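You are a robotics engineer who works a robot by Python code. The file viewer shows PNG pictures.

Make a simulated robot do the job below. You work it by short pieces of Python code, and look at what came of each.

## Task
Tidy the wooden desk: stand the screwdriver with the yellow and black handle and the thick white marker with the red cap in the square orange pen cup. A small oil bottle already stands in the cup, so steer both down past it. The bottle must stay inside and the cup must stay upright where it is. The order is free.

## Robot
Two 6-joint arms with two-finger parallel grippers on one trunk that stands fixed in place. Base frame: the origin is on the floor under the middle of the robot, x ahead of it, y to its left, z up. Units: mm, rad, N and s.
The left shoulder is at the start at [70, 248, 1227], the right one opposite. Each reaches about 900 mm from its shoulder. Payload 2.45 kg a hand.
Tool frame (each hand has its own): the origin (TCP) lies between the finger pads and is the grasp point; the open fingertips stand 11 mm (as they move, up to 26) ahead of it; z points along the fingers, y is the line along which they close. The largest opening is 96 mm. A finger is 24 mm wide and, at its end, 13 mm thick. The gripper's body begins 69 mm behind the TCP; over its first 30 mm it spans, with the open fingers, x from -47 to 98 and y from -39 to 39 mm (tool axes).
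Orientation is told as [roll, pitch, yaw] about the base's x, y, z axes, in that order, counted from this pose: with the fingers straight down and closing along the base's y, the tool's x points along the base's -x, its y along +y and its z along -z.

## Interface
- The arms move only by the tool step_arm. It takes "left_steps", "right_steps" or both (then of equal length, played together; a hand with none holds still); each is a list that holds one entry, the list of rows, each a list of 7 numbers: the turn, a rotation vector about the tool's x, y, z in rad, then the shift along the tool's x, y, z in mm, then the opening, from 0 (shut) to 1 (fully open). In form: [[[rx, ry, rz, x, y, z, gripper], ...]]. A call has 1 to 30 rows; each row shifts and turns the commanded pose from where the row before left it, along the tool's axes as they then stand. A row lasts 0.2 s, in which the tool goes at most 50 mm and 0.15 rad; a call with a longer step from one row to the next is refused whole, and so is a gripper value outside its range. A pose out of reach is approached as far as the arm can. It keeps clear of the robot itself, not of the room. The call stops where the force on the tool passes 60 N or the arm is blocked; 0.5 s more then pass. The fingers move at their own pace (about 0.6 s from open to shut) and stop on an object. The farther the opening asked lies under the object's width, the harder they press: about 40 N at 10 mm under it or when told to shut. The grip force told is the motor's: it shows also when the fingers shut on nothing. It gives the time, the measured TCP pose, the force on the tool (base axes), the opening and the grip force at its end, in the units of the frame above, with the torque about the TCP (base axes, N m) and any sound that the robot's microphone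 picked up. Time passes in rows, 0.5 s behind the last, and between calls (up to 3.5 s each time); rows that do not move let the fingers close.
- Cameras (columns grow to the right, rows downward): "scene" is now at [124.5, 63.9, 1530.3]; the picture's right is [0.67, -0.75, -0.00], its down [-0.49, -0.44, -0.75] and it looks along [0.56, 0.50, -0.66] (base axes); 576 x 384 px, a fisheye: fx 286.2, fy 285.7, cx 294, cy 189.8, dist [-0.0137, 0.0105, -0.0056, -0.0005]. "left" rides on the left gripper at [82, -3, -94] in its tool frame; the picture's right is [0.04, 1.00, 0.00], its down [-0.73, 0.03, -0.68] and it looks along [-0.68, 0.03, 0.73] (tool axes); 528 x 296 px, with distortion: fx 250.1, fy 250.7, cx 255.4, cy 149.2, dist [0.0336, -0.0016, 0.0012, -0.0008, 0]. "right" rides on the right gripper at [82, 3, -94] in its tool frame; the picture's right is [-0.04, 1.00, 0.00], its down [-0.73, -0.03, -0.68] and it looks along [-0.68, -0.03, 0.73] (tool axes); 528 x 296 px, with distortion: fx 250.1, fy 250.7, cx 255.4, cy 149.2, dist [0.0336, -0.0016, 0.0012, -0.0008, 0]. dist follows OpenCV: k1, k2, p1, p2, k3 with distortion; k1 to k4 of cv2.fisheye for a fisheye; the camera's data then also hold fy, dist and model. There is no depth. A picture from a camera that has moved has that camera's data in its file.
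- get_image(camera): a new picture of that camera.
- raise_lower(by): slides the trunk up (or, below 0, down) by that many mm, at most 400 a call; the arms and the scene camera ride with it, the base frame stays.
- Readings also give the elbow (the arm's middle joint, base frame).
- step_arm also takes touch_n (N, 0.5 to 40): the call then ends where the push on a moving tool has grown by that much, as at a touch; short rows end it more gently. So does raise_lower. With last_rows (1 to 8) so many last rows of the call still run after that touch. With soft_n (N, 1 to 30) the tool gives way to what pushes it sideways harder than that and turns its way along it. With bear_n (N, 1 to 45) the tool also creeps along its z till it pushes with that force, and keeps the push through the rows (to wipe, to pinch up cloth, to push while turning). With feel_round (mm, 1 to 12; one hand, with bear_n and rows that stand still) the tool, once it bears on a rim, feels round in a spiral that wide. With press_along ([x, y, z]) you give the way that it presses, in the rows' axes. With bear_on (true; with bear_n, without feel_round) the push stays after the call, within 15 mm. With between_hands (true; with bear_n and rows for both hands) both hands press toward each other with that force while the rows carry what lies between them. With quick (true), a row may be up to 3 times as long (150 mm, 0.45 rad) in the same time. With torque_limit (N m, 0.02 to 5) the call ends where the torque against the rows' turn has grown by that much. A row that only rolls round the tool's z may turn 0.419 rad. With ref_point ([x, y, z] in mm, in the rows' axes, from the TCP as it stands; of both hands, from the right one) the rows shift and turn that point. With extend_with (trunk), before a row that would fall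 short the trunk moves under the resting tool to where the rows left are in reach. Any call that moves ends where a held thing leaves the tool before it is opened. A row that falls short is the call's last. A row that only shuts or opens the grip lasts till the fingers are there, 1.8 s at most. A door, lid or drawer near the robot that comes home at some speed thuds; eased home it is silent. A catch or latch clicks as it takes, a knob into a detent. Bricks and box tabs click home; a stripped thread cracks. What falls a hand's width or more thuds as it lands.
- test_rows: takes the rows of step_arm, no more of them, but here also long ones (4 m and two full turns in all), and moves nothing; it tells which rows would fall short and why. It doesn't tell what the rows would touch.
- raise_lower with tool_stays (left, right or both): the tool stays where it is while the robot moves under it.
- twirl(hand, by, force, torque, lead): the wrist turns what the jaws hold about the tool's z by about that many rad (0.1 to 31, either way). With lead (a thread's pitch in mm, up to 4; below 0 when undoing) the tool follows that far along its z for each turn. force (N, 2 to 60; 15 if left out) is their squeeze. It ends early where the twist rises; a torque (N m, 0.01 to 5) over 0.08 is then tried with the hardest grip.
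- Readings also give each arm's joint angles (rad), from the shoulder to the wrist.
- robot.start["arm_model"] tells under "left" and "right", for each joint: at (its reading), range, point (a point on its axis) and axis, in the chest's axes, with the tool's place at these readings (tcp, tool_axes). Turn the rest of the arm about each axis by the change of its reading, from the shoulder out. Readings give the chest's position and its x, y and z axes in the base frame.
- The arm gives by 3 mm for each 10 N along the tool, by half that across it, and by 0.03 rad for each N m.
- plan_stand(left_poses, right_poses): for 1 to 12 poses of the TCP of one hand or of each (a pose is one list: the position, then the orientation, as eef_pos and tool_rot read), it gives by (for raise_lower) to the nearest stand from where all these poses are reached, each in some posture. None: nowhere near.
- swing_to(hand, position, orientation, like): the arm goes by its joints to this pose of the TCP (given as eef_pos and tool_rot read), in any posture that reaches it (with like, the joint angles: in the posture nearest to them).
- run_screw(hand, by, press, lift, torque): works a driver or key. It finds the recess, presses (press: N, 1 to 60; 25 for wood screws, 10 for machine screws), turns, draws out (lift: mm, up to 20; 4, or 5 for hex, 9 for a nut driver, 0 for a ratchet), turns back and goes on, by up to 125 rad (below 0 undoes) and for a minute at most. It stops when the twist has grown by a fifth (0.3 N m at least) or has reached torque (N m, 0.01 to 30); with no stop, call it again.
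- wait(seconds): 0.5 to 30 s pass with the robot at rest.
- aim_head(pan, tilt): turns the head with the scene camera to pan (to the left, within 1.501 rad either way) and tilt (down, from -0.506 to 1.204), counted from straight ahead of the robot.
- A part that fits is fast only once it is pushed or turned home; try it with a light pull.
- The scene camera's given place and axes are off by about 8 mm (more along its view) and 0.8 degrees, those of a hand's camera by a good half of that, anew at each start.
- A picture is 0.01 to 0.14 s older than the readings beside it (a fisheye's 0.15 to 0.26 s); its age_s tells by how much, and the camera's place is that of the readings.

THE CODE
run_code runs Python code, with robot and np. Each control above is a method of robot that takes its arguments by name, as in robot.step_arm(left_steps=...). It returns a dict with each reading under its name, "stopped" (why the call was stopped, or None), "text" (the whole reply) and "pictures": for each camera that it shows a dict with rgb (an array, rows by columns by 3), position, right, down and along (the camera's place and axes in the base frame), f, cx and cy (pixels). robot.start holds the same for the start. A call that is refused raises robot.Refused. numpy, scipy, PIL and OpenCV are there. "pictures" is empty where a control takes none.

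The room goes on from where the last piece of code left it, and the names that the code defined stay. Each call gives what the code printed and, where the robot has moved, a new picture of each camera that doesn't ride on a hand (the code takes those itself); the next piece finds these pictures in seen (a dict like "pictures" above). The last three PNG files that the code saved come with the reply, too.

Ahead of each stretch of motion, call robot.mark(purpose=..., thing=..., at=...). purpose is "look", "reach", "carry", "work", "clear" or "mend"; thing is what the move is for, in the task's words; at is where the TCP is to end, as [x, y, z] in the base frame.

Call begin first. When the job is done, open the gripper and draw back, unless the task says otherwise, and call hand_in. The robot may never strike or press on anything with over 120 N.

Request:
begin()

```text
The code runs in /workdir/runs/start0.
t: 0.0
left_eef_pos: [383.7, 499.5, 953.9]
left_tool_rot: [0.001, 0.001, 0.0]
left_contact_force: [-0.3, 0.6, 0.6]
left_wrist_torque: [-0.03, 0.0, 0.0]
left_gripper_width: 96.1
left_finger_force: 0.1
left_joint angles: [2.925, 1.557, 0.0, 2.084, -1.667, -1.375, 0.524]
left_elbow: [101.3, 623.7, 1226.5]
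right_eef_pos: [679.3, -248.4, 1009.9]
right_tool_rot: [-0.002, 0.003, 0.001]
right_contact_force: [0.5, 1.3, -0.5]
right_wrist_torque: [-0.02, 0.04, -0.01]
right_gripper_width: 95.8
right_finger_force: 0.1
right_joint angles: [2.091, 0.002, 0.0, 1.187, 0.0, -0.902, -0.002]
right_elbow: [413.7, -245.5, 1386.7]
trunk travel left (down, up): [-711.0, 129.0]
chest position: [4.4, 0.9, 1227.1]
chest axes: [[1.0, 0.0, -0.0036], [0.0, 1.0, -0.0016], [0.0036, 0.0016, 1.0]]
head pan, tilt: [0.728, 0.714]
at 0 s; pictures: scene
```

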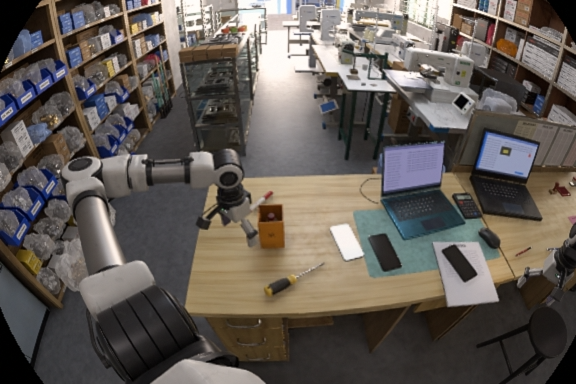

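```python
import cv2, json
from PIL import Image
print(robot.start.keys())
print(robot.start['arm_model'])
def save(p,name,scale=2,crop=None):
    im=Image.fromarray(p['rgb'])
    if crop: im=im.crop(crop)
    im=im.resize((int(im.width*scale),int(im.height*scale)),Image.BICUBIC); im.save(name)
r=robot.get_image(camera='scene'); S0=r['pictures']['scene']; print({k:v for k,v in S0.items() if k!='rgb'})
r=robot.get_image(camera='left'); L0=r['pictures']['left']; print({k:v for k,v in L0.items() if k!='rgb'})
print(r['text'])
r=robot.get_image(camera='right'); R0=r['pictures']['right']; print({k:v for k,v in R0.items() if k!='rgb'})
save(S0,'s.png',6,(180,150,380,320)); save(L0,'l.png',2.5); save(R0,'r.png',2)
```

```text
dict_keys(['stopped', 'text', 't', 'left_eef_pos', 'left_tool_rot', 'left_contact_force', 'left_wrist_torque', 'left_gripper_width', 'left_finger_force', 'left_joint angles', 'left_elbow', 'right_eef_pos', 'right_tool_rot', 'right_contact_force', 'right_wrist_torque', 'right_gripper_width', 'right_finger_force', 'right_joint angles', 'right_elbow', 'trunk travel left (down, up)', 'chest position', 'chest axes', 'head pan, tilt', 'pictures', 'arm_model'])
{'left': {'at': [2.9257, 1.55614, 0.0, 2.0834, -1.66679, -1.3748, 0.52342], 'range': [[-1.15192, 2.96706], [-0.40143, 2.56563], [0.0, 0.0], [0.03491, 2.51327], [-2.86234, 2.86234], [-2.00713, 2.00713], [-3.00197, 3.00197]], 'point': [[65.6, 173.9, 0.8], [65.6, 246.2, 0.9], [66.0, 359.0, 2.7], [97.1, 622.0, 0.4], [196.7, 600.2, -21.5], [376.7, 496.5, -62.0], [376.9, 496.6, -117.0]], 'axis': [[0.0, -1.0, -0.0016], [-0.9776, -0.0003, 0.2106], [0.0, 0.0, 0.0], [-0.2106, 0.0163, -0.9774], [-0.8504, 0.4901, 0.1914], [-0.5002, -0.8659, -0.0048], [-0.0054, -0.0024, 1.0]], 'slides': [False, False, False, False, False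, False, False], 'tcp': [377.8, 497.0, -268.6], 'tool_axes': [[-1.0, 0.0003, -0.0054], [0.0003, 1.0, 0.0024], [0.0054, 0.0024, -1.0]]}, 'right': {'at': [2.09073, 0.0014, 0.0, 1.18647, -0.00017, -0.90181, -0.00122], 'range': [[-1.15192, 2.96706], [-0.40143, 2.56563], [0.0, 0.0], [0.03491, 2.51327], [-2.86234, 2.86234], [-2.00713, 2.00713], [-3.00197, 3.00197]], 'point': [[65.6, -177.9, 0.2], [65.6, -250.2, 0.1], [163.2, -250.5, 56.4], [406.6, -251.0, 161.1], [504.1, -251.0, 124.3], [670.9, -250.9, -6.0], [671.3, -250.8, -61.0]], 'axis': [[0.0, -1.0, -0.0016], [0.5, 0.0014, -0.8661], [0.0, 0.0, 0.0], [0.0012, 1.0, 0.0023], [0.7882, 0.0005, -0.6154], [-0.0012, -1.0, -0.0023], [0.0061, 0.0022, -1.0]], 'slides': [False, False, False, False, False, False, False], 'tcp': [672.2, -250.5, -212.6], 'tool_axes': [[-1.0, 0.0, -0.0061], [0.0, 1.0, 0.0022], [0.0061, 0.0022, -1.0]]}}
{'position': array([ 124.5,   63.9, 1530.3]), 'right': array([ 0.6653, -0.7466, -0.0012]), 'down': array([-0.4914, -0.4366, -0.7536]), 'along': array([ 0.5621,  0.5019, -0.6573]), 'f': 286.2, 'cx': 294.0, 'cy': 189.8, 'fy': 285.7, 'dist': array([-0.0137,  0.0105, -0.0056, -0.0005]), 'model': 'fisheye', 'age_s': 0.201}
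{'position': array([ 303.6,  496.9, 1048.5]), 'right': array([-0.0408,  0.9992, -0.0013]), 'down': array([0.7358, 0.0309, 0.6765]), 'along': array([ 0.6759,  0.0266, -0.7365]), 'f': 250.1, 'cx': 255.4, 'cy': 149.2, 'fy': 250.7, 'dist': array([ 0.0336, -0.0016,  0.0012, -0.0008,  0.    ]), 'model': 'radial', 'age_s': 0.079}
taken
{'position': array([ 597.6, -245.3, 1103.6]), 'right': array([ 4.100e-02,  9.992e-01, -3.000e-04]), 'down': array([ 0.7351, -0.03  ,  0.6773]), 'along': array([ 0.6767, -0.028 , -0.7357]), 'f': 250.1, 'cx': 255.4, 'cy': 149.2, 'fy': 250.7, 'dist': array([ 0.0336, -0.0016,  0.0012, -0.0008,  0.    ]), 'model': 'radial', 'age_s': 0.065}
at 0 s; pictures: s.png, l.png, r.png
```

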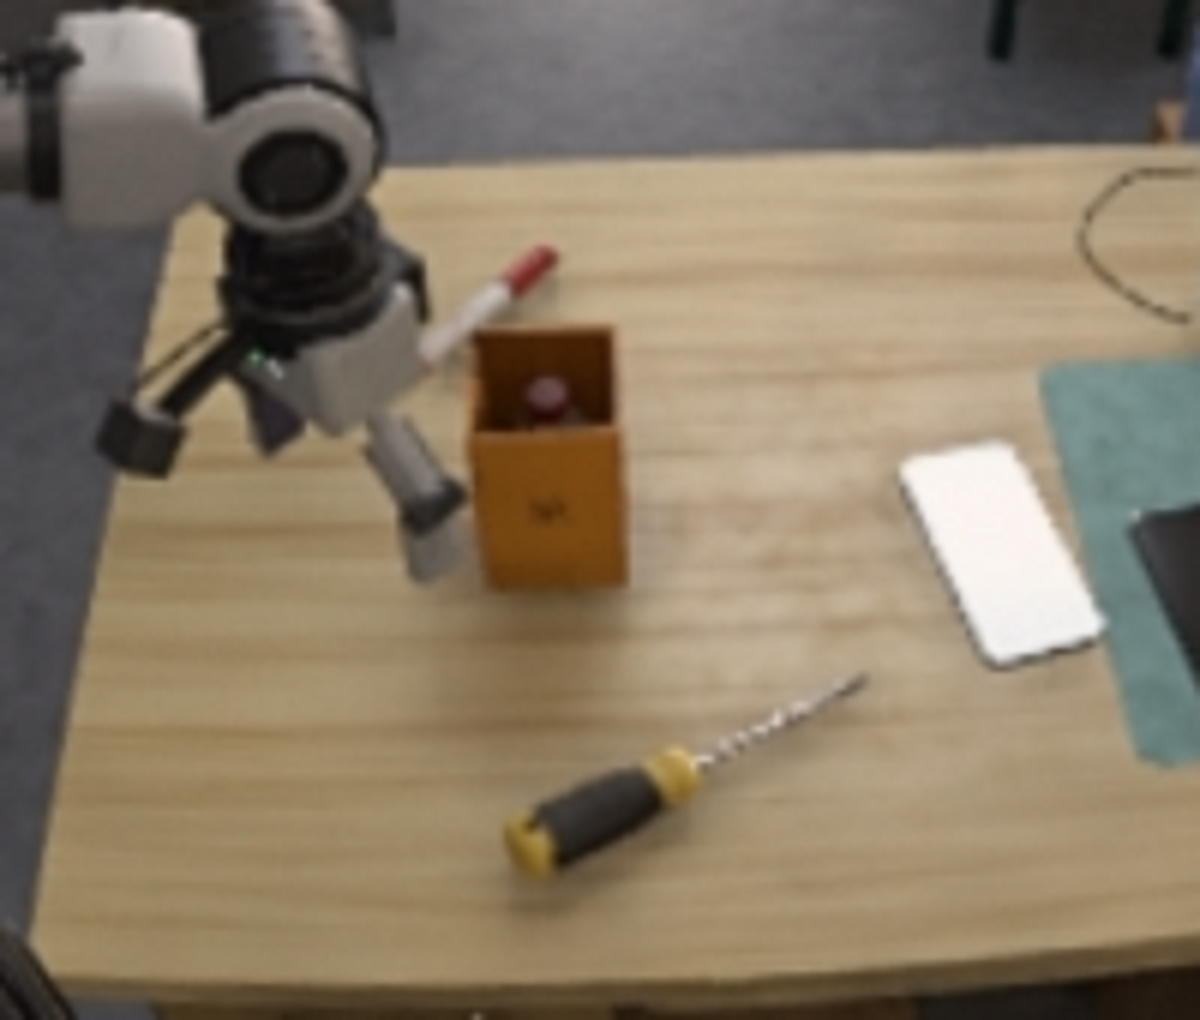

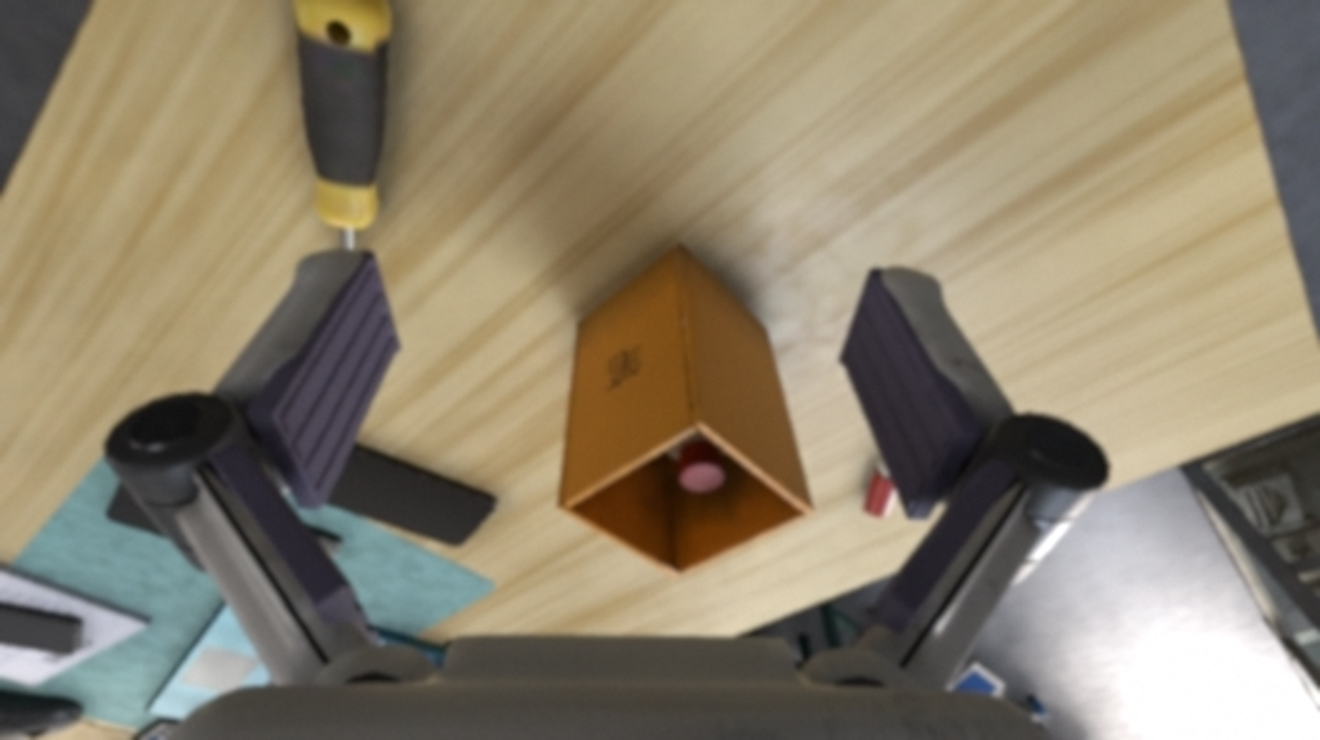

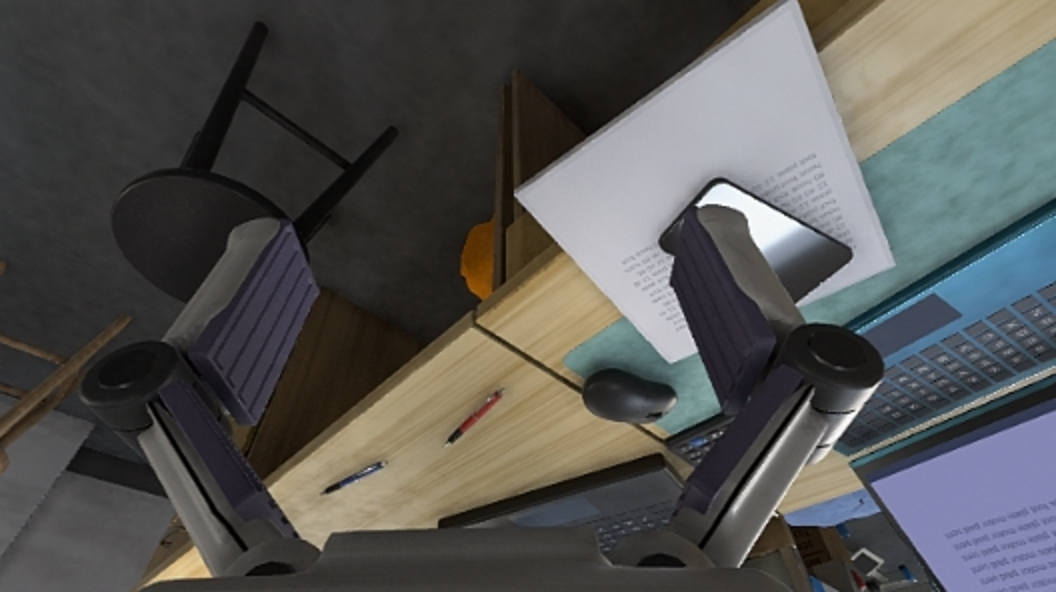

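```python
from scipy.spatial.transform import Rotation as Rot
from scipy.optimize import least_squares
from PIL import ImageDraw
np.set_printoptions(precision=3,suppress=True,linewidth=150)
def Kof(p): return np.array([[p['f'],0,p['cx']],[0,p.get('fy',p['f']),p['cy']],[0,0,1.]])
def Rof(p): return np.array([p['right'],p['down'],p['along']]).T
def ray(p,uv):
    a=np.array(uv,float).reshape(1,1,2)
    if p['model']=='fisheye': n=cv2.fisheye.undistortPoints(a,Kof(p),np.array(p['dist'],float))
    else: n=cv2.undistortPoints(a,Kof(p),np.array(p['dist'],float))
    d=Rof(p)@np.array([*n.ravel(),1.]); return np.array(p['position'],float),d/np.linalg.norm(d)
def proj(p,X):
    X=np.array(X,float).reshape(-1,3); c=(X-p['position'])@Rof(p)
    if p['model']=='fisheye': u,_=cv2.fisheye.projectPoints(c.reshape(-1,1,3),np.zeros(3),np.zeros(3),Kof(p),np.array(p['dist'],float))
    else: u,_=cv2.projectPoints(c.reshape(-1,1,3),np.zeros(3),np.zeros(3),Kof(p),np.array(p['dist'],float))
    return u.reshape(-1,2)
def onz(p,uv,z):
    o,d=ray(p,uv); return o+d*(z-o[2])/d[2]
def tri(*obs):
    A=np.zeros((3,3));b=np.zeros(3);rs=[]
    for p,uv in obs:
        o,d=ray(p,uv);M=np.eye(3)-np.outer(d,d);A+=M;b+=M@o;rs.append((o,M))
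    X=np.linalg.solve(A,b); return X,[round(float(np.linalg.norm(M@(X-o))),1) for o,M in rs]
def avg(cam,n=6):
    ps=[robot.get_image(camera=cam)['pictures'][cam] for i in range(n)]
    p=dict(ps[-1]); p['rgb']=np.mean([q['rgb'].astype(float) for q in ps],0).round().astype(np.uint8); return p
def zoom(p,name,crop,scale=8,step=10,gamma=1.0,pts=None):
    a=p['rgb']
    if gamma!=1: a=(255*(a/255.)**gamma).astype(np.uint8)
    im=Image.fromarray(a).crop(crop); im=im.resize((im.width*scale,im.height*scale),Image.BICUBIC)
    d=ImageDraw.Draw(im)
    for u in range(-(-crop[0]//step)*step,crop[2],step):
        x=(u-crop[0]+.5)*scale; d.line([x,0,x,8],fill=(0,255,255)); d.text((x+2,8),str(u),fill=(0,255,255))
        for v in range(-(-crop[1]//step)*step,crop[3],step):
            y=(v-crop[1]+.5)*scale; d.point([x,y],fill=(0,255,255)); d.point([x+1,y],fill=(0,255,255))
    for v in range(-(-crop[1]//step)*step,crop[3],step):
        y=(v-crop[1]+.5)*scale; d.line([0,y,8,y],fill=(0,255,255)); d.text((10,y-5),str(v),fill=(0,255,255))
    if pts is not None:
        for u,v in pts:
            x=(u-crop[0]+.5)*scale;y=(v-crop[1]+.5)*scale; d.ellipse([x-3,y-3,x+3,y+3],outline=(0,255,0))
    im.save(name)
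S0=avg('scene');L0=avg('left')
zoom(S0,'s.png',(240,180,340,300),9)
zoom(L0,'l.png',(210,85,370,240),7,gamma=.7)
zoom(L0,'l2.png',(90,0,190,115),8)
```

```text
at 0 s; pictures: s.png, l.png, l2.png
```

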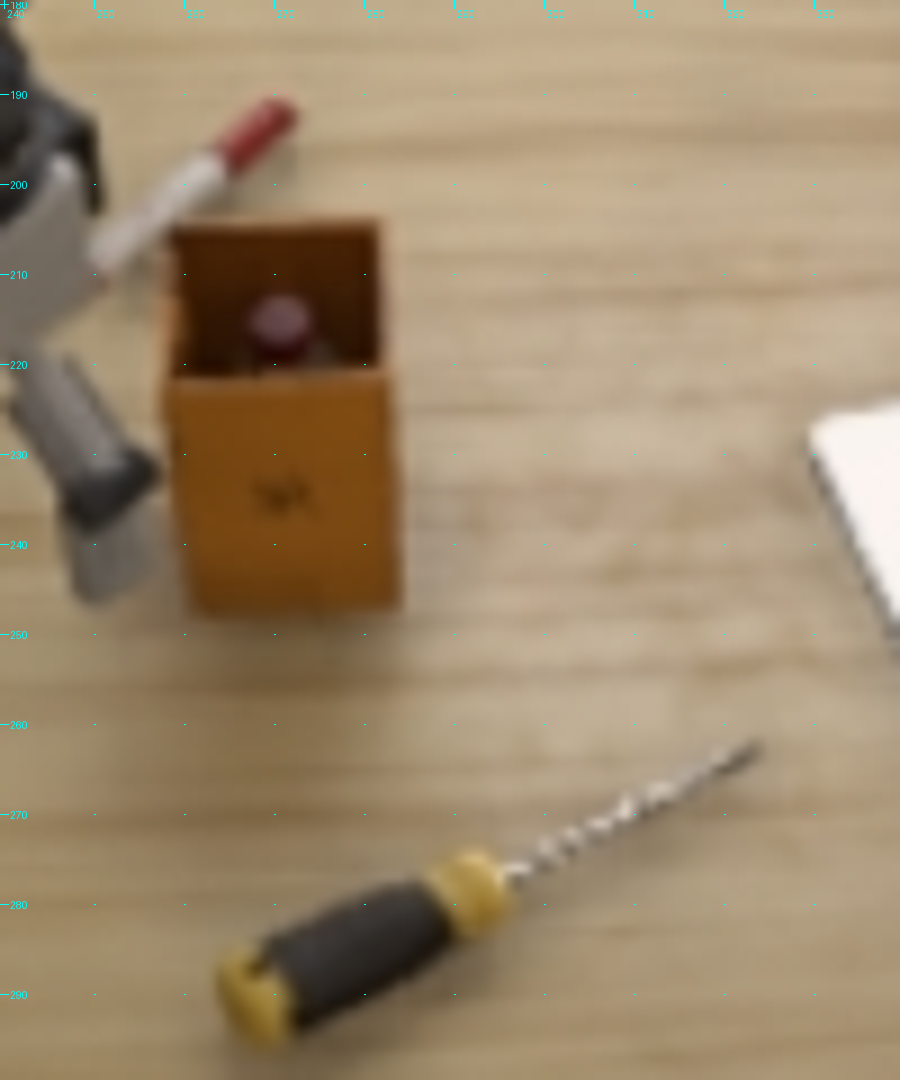

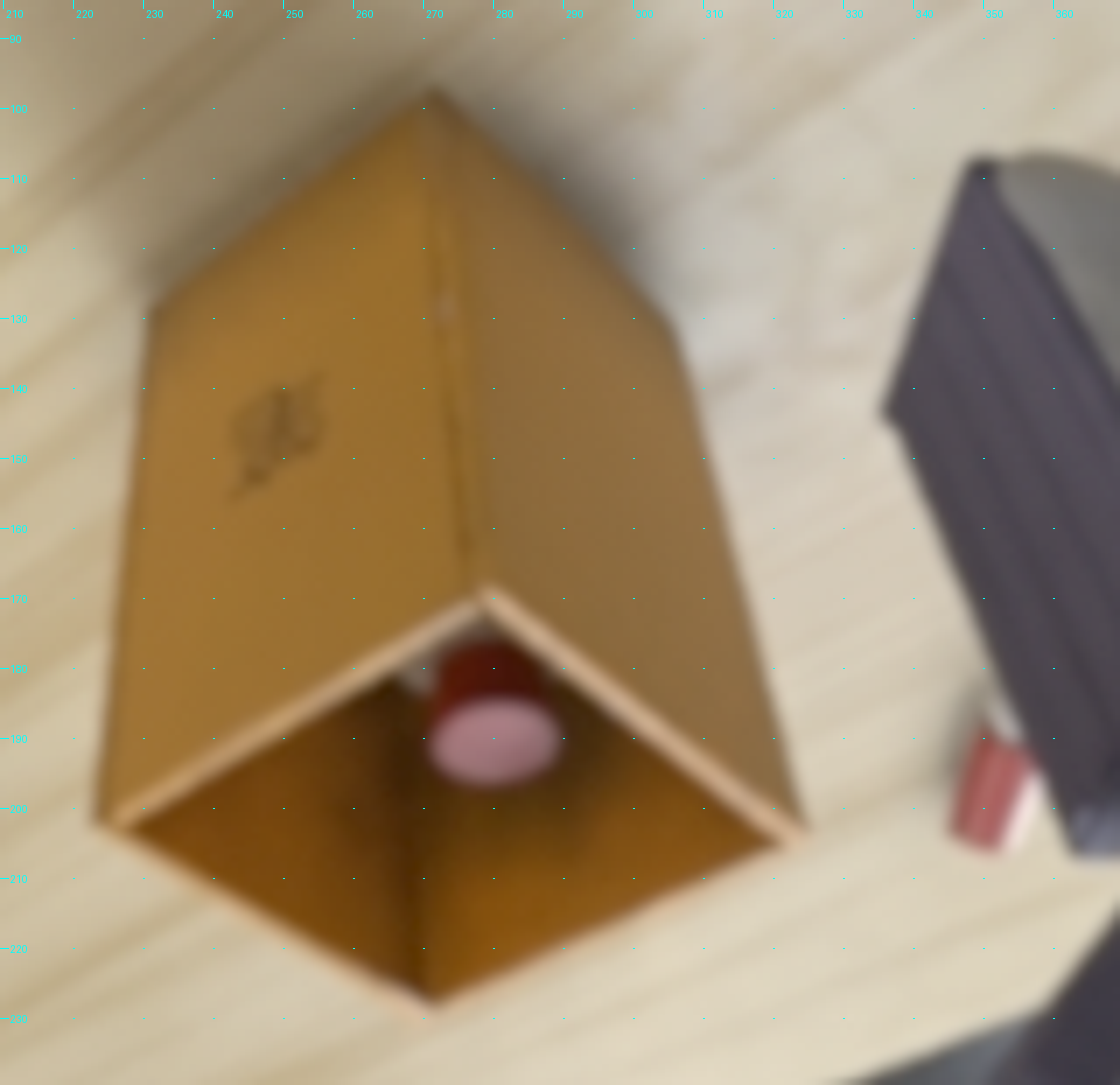

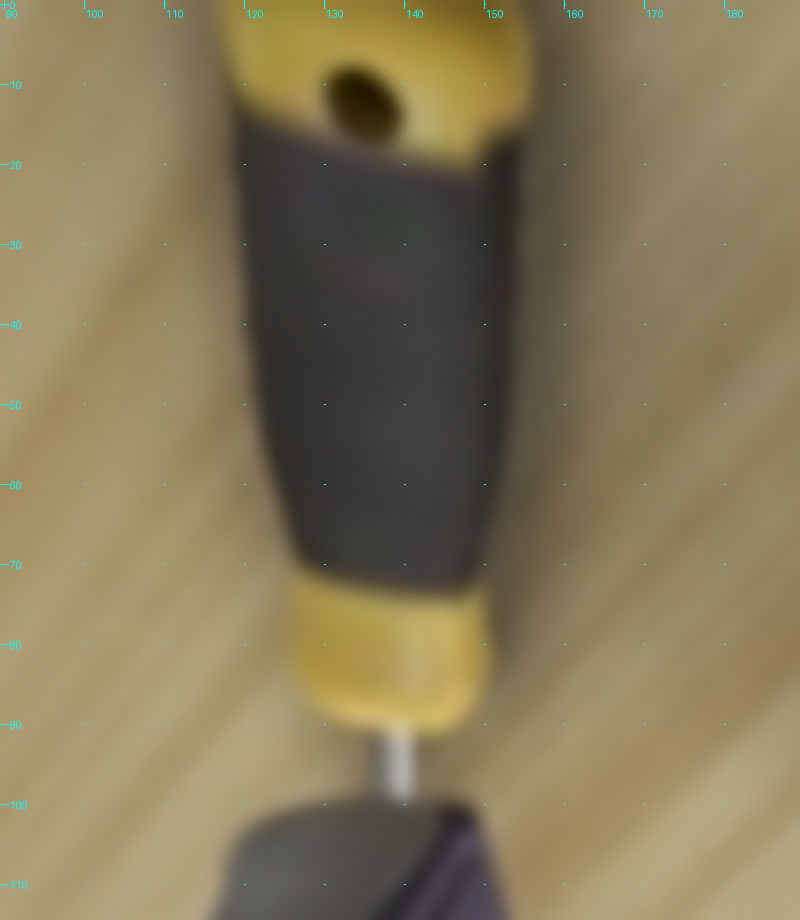

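```python
C={'A':((257.6,221.6),(279,168)),'B':((283,221),(222.5,202)),'C':((282.2,203.8),(271,229.5)),'D':((258,204.4),(325,203.5)),
'Ab':((260.8,247.8),(271.5,97)),'Bb':((284,247.2),(230.5,130)),'cap':((270.6,215),(280,190.5)),'hole':((268,287),(135,12.8)),'neck':((295.3,277),(139,89)),
'mcap':((271.3,191.6),(350.3,204.5)),'mj':((265,197.4),(354,191))}
for k,(a,b) in C.items(): print(k,*tri((S0,a),(L0,b)))
```

```text
A [481.016 529.916 890.19 ] [7.5, 7.5]
B [533.835 473.808 892.131] [6.9, 6.9]
C [592.772 531.394 887.36 ] [5.3, 5.3]
D [540.541 589.565 883.836] [6.1, 6.1]
Ab [472.265 524.671 775.664] [6.1, 6.1]
Bb [528.999 471.77  771.654] [5.2, 5.2]
cap [545.321 539.53  864.544] [6.3, 6.3]
hole [375.279 392.271 802.236] [4.1, 4.1]
neck [463.467 364.694 780.691] [4.2, 4.2]
mcap [704.474 700.786 766.179] [6.1, 6.1]
mj [663.488 695.283 765.932] [6.0, 6.0]
at 0 s; pictures: none, as the robot has not moved
```

```python
R0t=np.diag([-1.,1,-1])
def rpy2R(rpy): return Rot.from_euler('xyz',rpy).as_matrix()@R0t
def R2rpy(R): return Rot.from_matrix(R@R0t.T).as_euler('xyz')
st=robot.start
P_0=np.array(st['left_eef_pos']);R_0=rpy2R(st['left_tool_rot'])
print(R_0.T@(L0['position']-P_0)); print((R_0.T@Rof(L0)).T)
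print(L0['position'],S0['position'])
r=robot.get_image(camera='left'); print(r.keys())
zoom(L0,'l.png',(35,90,175,280),6,gamma=.6)
zoom(L0,'l2.png',(315,90,455,280),6,gamma=.6)
zoom(S0,'s.png',(185,140,275,260),9,gamma=.7)
```

```text
[ 80.195  -2.505 -94.522]
[[ 0.041  0.999  0.002]
 [-0.735  0.032 -0.677]
 [-0.677  0.026  0.736]]
[ 303.6  496.9 1048.5] [ 124.5   63.9 1530.3]
dict_keys(['stopped', 'text', 'taken', 'pictures'])
at 0 s; pictures: l.png, l2.png, s.png
```

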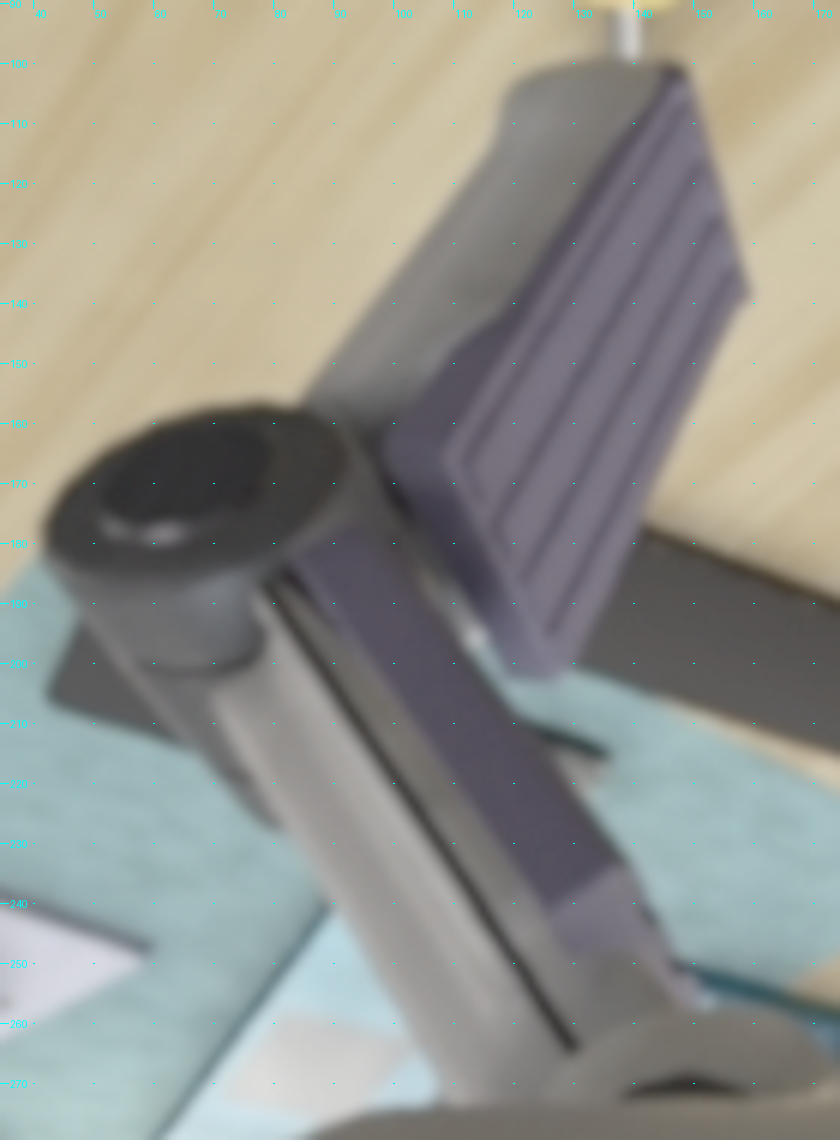

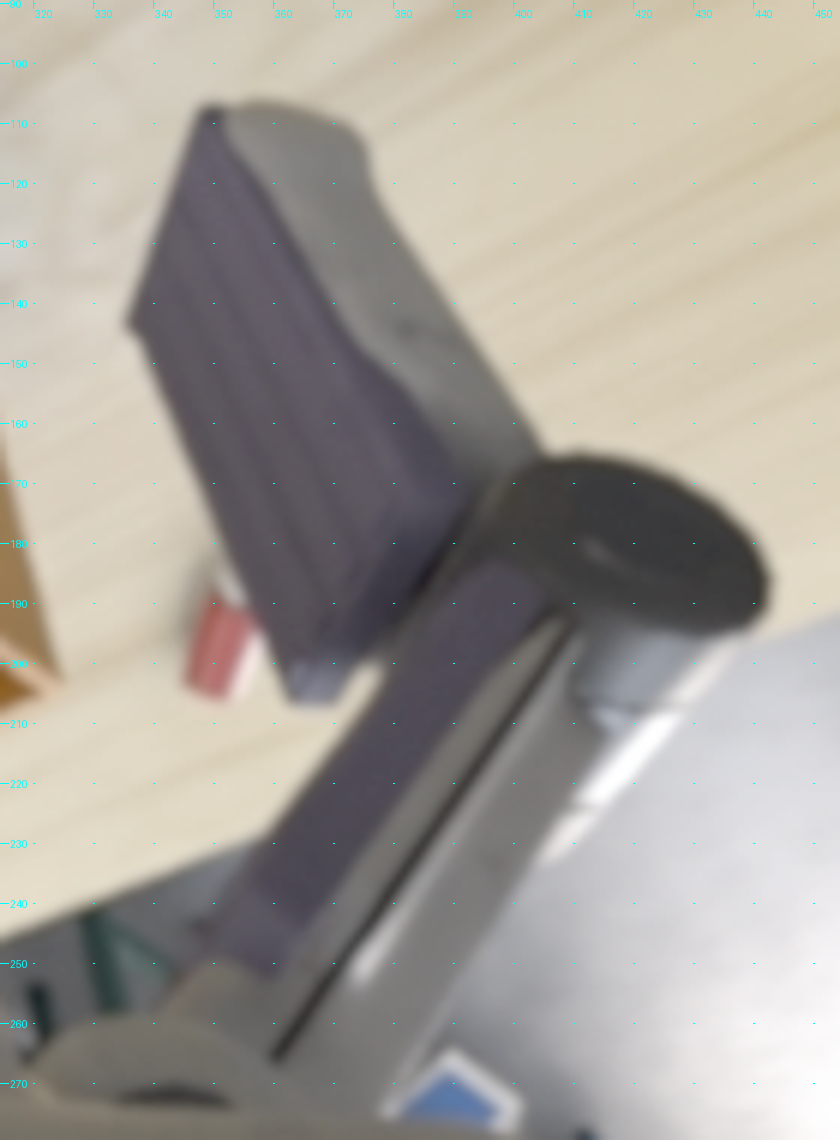

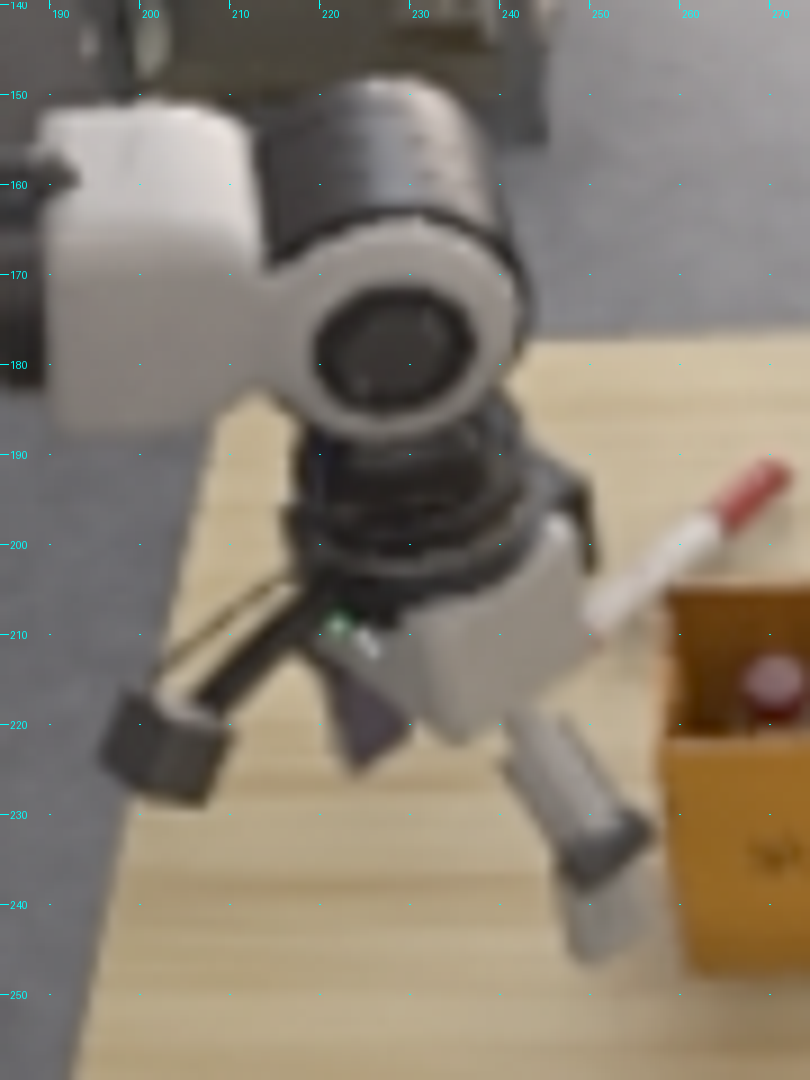

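```python
def orth(M):
    U,_,V=np.linalg.svd(M); return U@V
Rc_t=orth(np.array([[0.04,0.9992,0.0],[-0.7345,0.0295,-0.678],[-0.6775,0.0272,0.735]]).T); pc_t=np.array([82,-3,-94.])
Lt=dict(L0); Lt['position']=pc_t; Lt['right'],Lt['down'],Lt['along']=Rc_t.T
pairs=[((148.7,100.5),(347.7,107)),((159.7,139),(335.3,143.5)),((109,165),(381.5,173)),((128.7,201.5),(362.5,206.3))]
for a,b in pairs:
    out=[]
    for uv,y in ((a,-48),(b,48)):
        o,d=ray(Lt,uv); out.append(o+d*(y-o[1])/d[1])
    print(out)
for t in ([11,48,11],[-11,48,11],[12,-48,11],[12,-61,11],[-12,-61,11],[82,-3,-94]):
    print(t,proj(S0,P_0+R_0@t))
# cup from the left camera only
for zt in (880,890):
    q=[onz(L0,C[k][1],zt) for k in 'ABCD']; print(zt,np.array(q),[np.linalg.norm(q[i]-q[i-1]) for i in range(4)])
    q=[onz(S0,C[k][0],zt) for k in 'ABCD']; print(zt,np.array(q),[np.linalg.norm(q[i]-q[i-1]) for i in range(4)])
for z in (760,770,780):
    print(z,[onz(L0,u,z) for u in ((271.5,97),(230.5,130),(305.5,131))],[onz(S0,C[k][0],z) for k in ('Ab','Bb')])
zoom(S0,'s.png',(480,200,576,330),8,gamma=.7)
```

```text
[array([ 20.063, -48.   ,   3.055]), array([11.351, 48.   , 17.148])]
[array([ -2.213, -48.   ,   2.883]), array([-13.82 ,  48.   ,  16.982])]
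[array([ 20.799, -48.   , -37.144]), array([ 12.092,  48.   , -29.383])]
[array([  0.245, -48.   , -36.657]), array([ -9.874,  48.   , -29.29 ])]
[11, 48, 11] [[223.303 229.387]]
[-11, 48, 11] [[229.319 225.094]]
[12, -48, 11] [[245.809 248.657]]
[12, -61, 11] [[249.172 251.411]]
[-12, -61, 11] [[255.942 246.042]]
[82, -3, -94] [[205.362 227.692]]
880 [[482.235 527.156 880.   ]
 [540.556 469.13  880.   ]
 [597.315 528.796 880.   ]
 [538.28  585.352 880.   ]] [np.float64(80.79507552684038), np.float64(82.2694240540603), np.float64(82.35059966733), np.float64(81.75411465239888)]
880 [[493.881 544.897 880.   ]
 [548.546 488.238 880.   ]
 [602.711 542.846 880.   ]
 [547.44  600.247 880.   ]] [np.float64(77.02064024340805), np.float64(78.73041984308652), np.float64(76.91460604360206), np.float64(79.6852911268728)]
890 [[471.634 525.36  890.   ]
 [526.493 470.778 890.   ]
 [579.884 526.903 890.   ]
 [524.352 580.103 890.   ]] [np.float64(76.00011555492105), np.float64(77.3869656532259), np.float64(77.46332372268127), np.float64(76.90223841190041)]
890 [[488.201 537.5   890.   ]
 [542.025 481.713 890.   ]
 [595.357 535.481 890.   ]
 [540.936 591.999 890.   ]] [np.float64(75.8362539564112), np.float64(77.51974138940233), np.float64(75.73185029942847), np.float64(78.45992912276904)]
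760 [array([474.652, 524.676, 760.   ]), array([531.87, 469.38, 760.  ]), array([529.13 , 579.261, 760.   ])] [array([486.133, 537.416, 760.   ]), array([540.898, 481.275, 760.   ])]
770 [array([468.723, 523.713, 770.   ]), array([523.958, 470.334, 770.   ]), array([521.313, 576.407, 770.   ])] [array([481.439, 531.269, 770.   ]), array([535.493, 475.856, 770.   ])]
780 [array([462.794, 522.75 , 780.   ]), array([516.045, 471.288, 780.   ]), array([513.495, 573.552, 780.   ])] [array([476.744, 525.122, 780.   ]), array([530.087, 470.438, 780.   ])]
at 0 s; pictures: s.png
```

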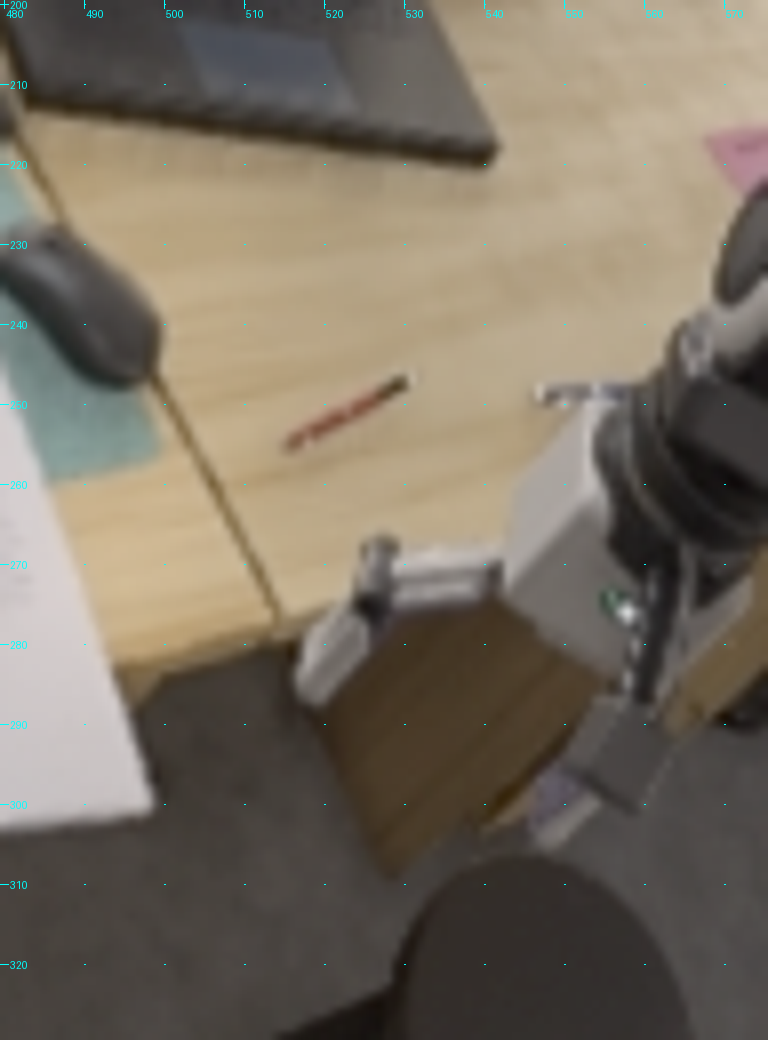

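```python
R0=avg('right')
zoom(S0,'s.png',(320,195,510,315),6,gamma=.8)
zoom(L0,'l.png',(0,160,215,296),6,gamma=.7)
zoom(R0,'r.png',(220,0,460,220),5,gamma=.7)
```

```text
at 0 s; pictures: s.png, l.png, r.png
```

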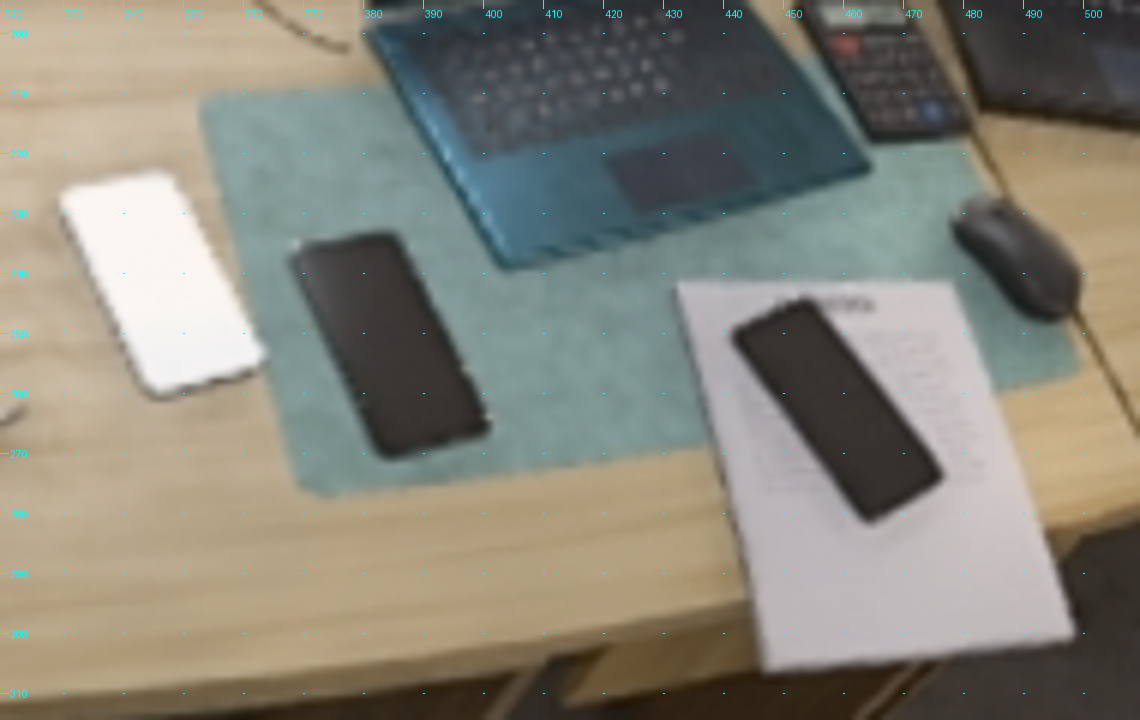

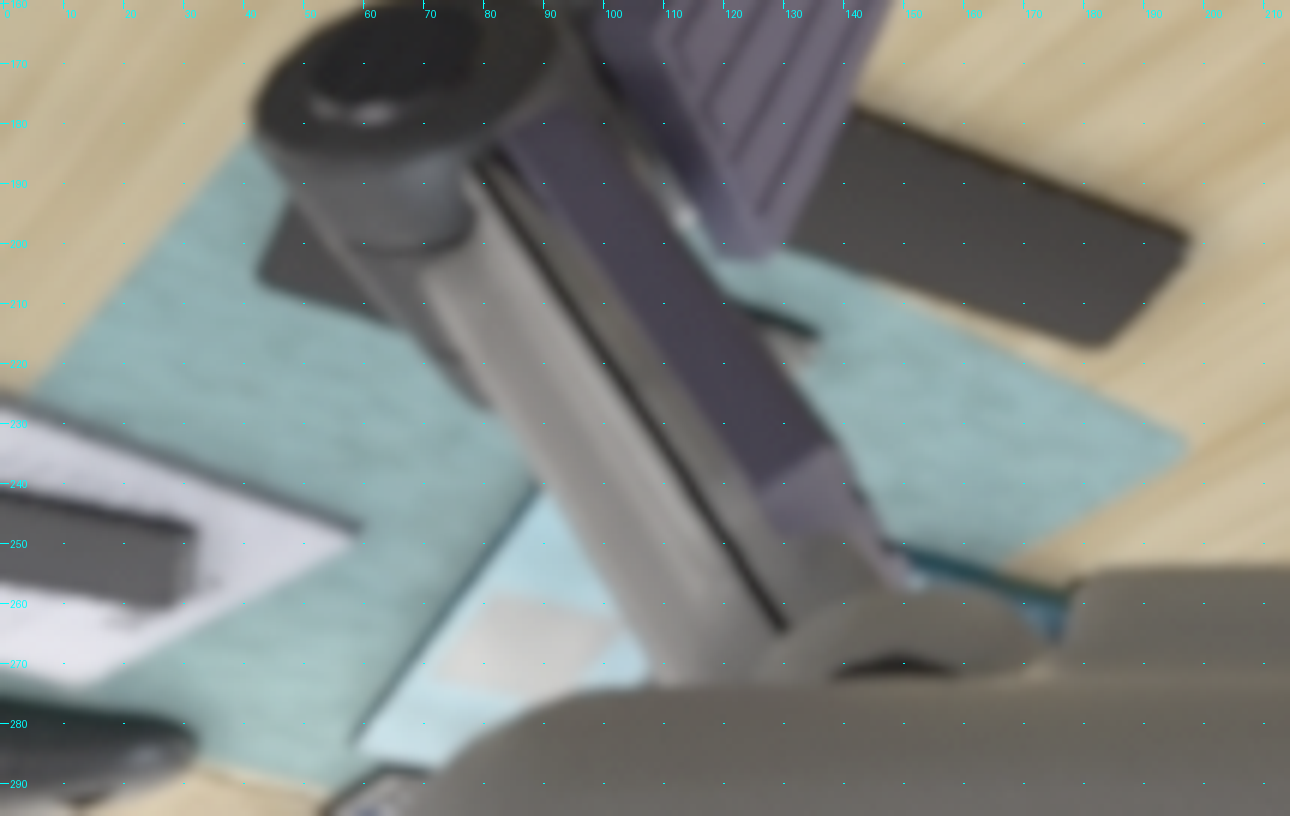

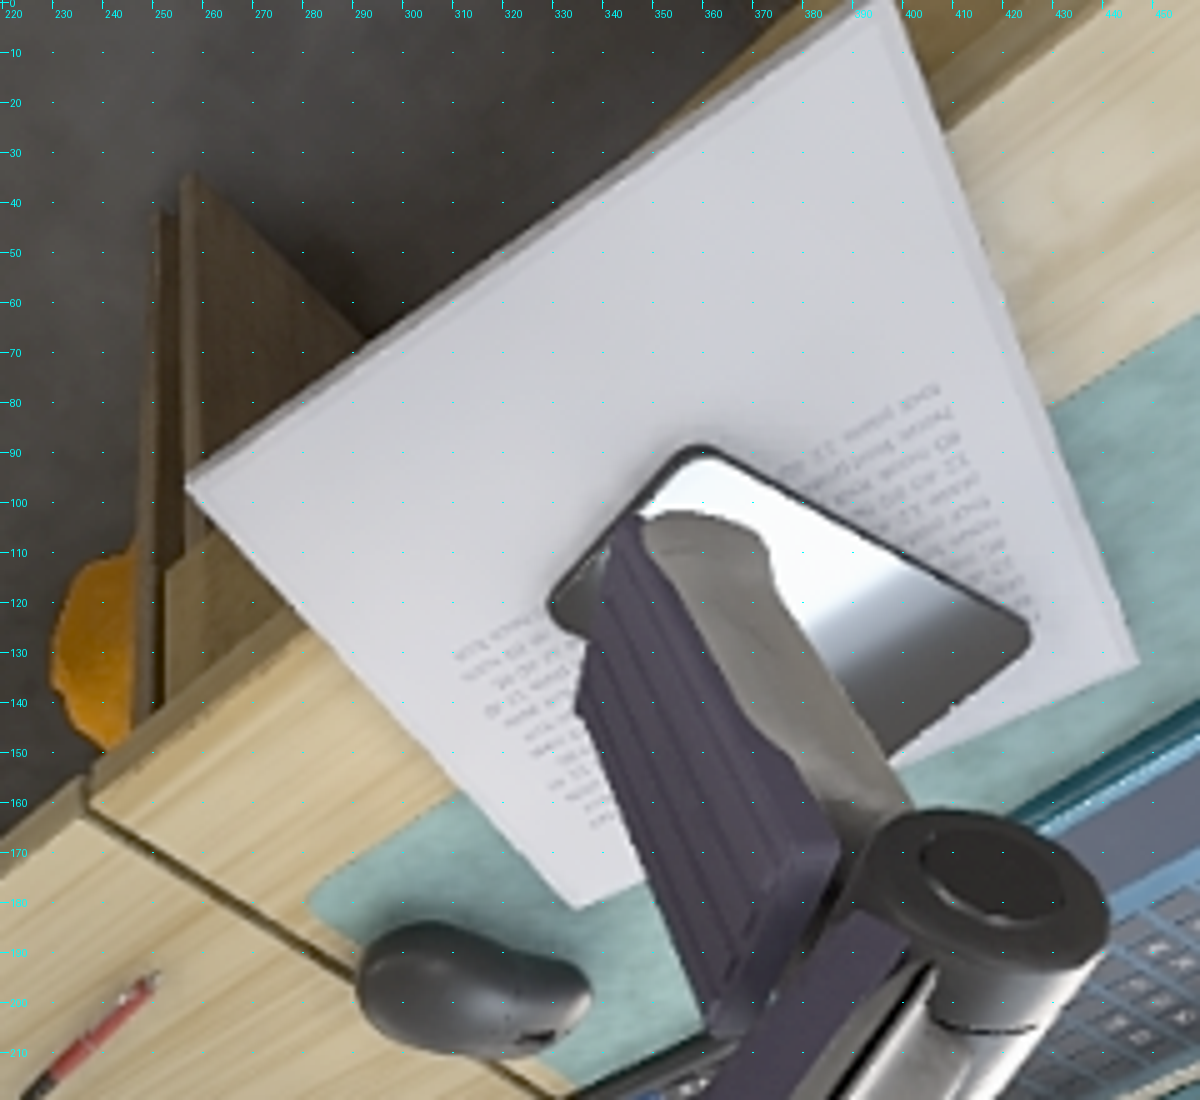

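```python
zoom(R0,'r.png',(80,95,270,260),6,gamma=.6)
```

```text
at 0 s; pictures: r.png
```

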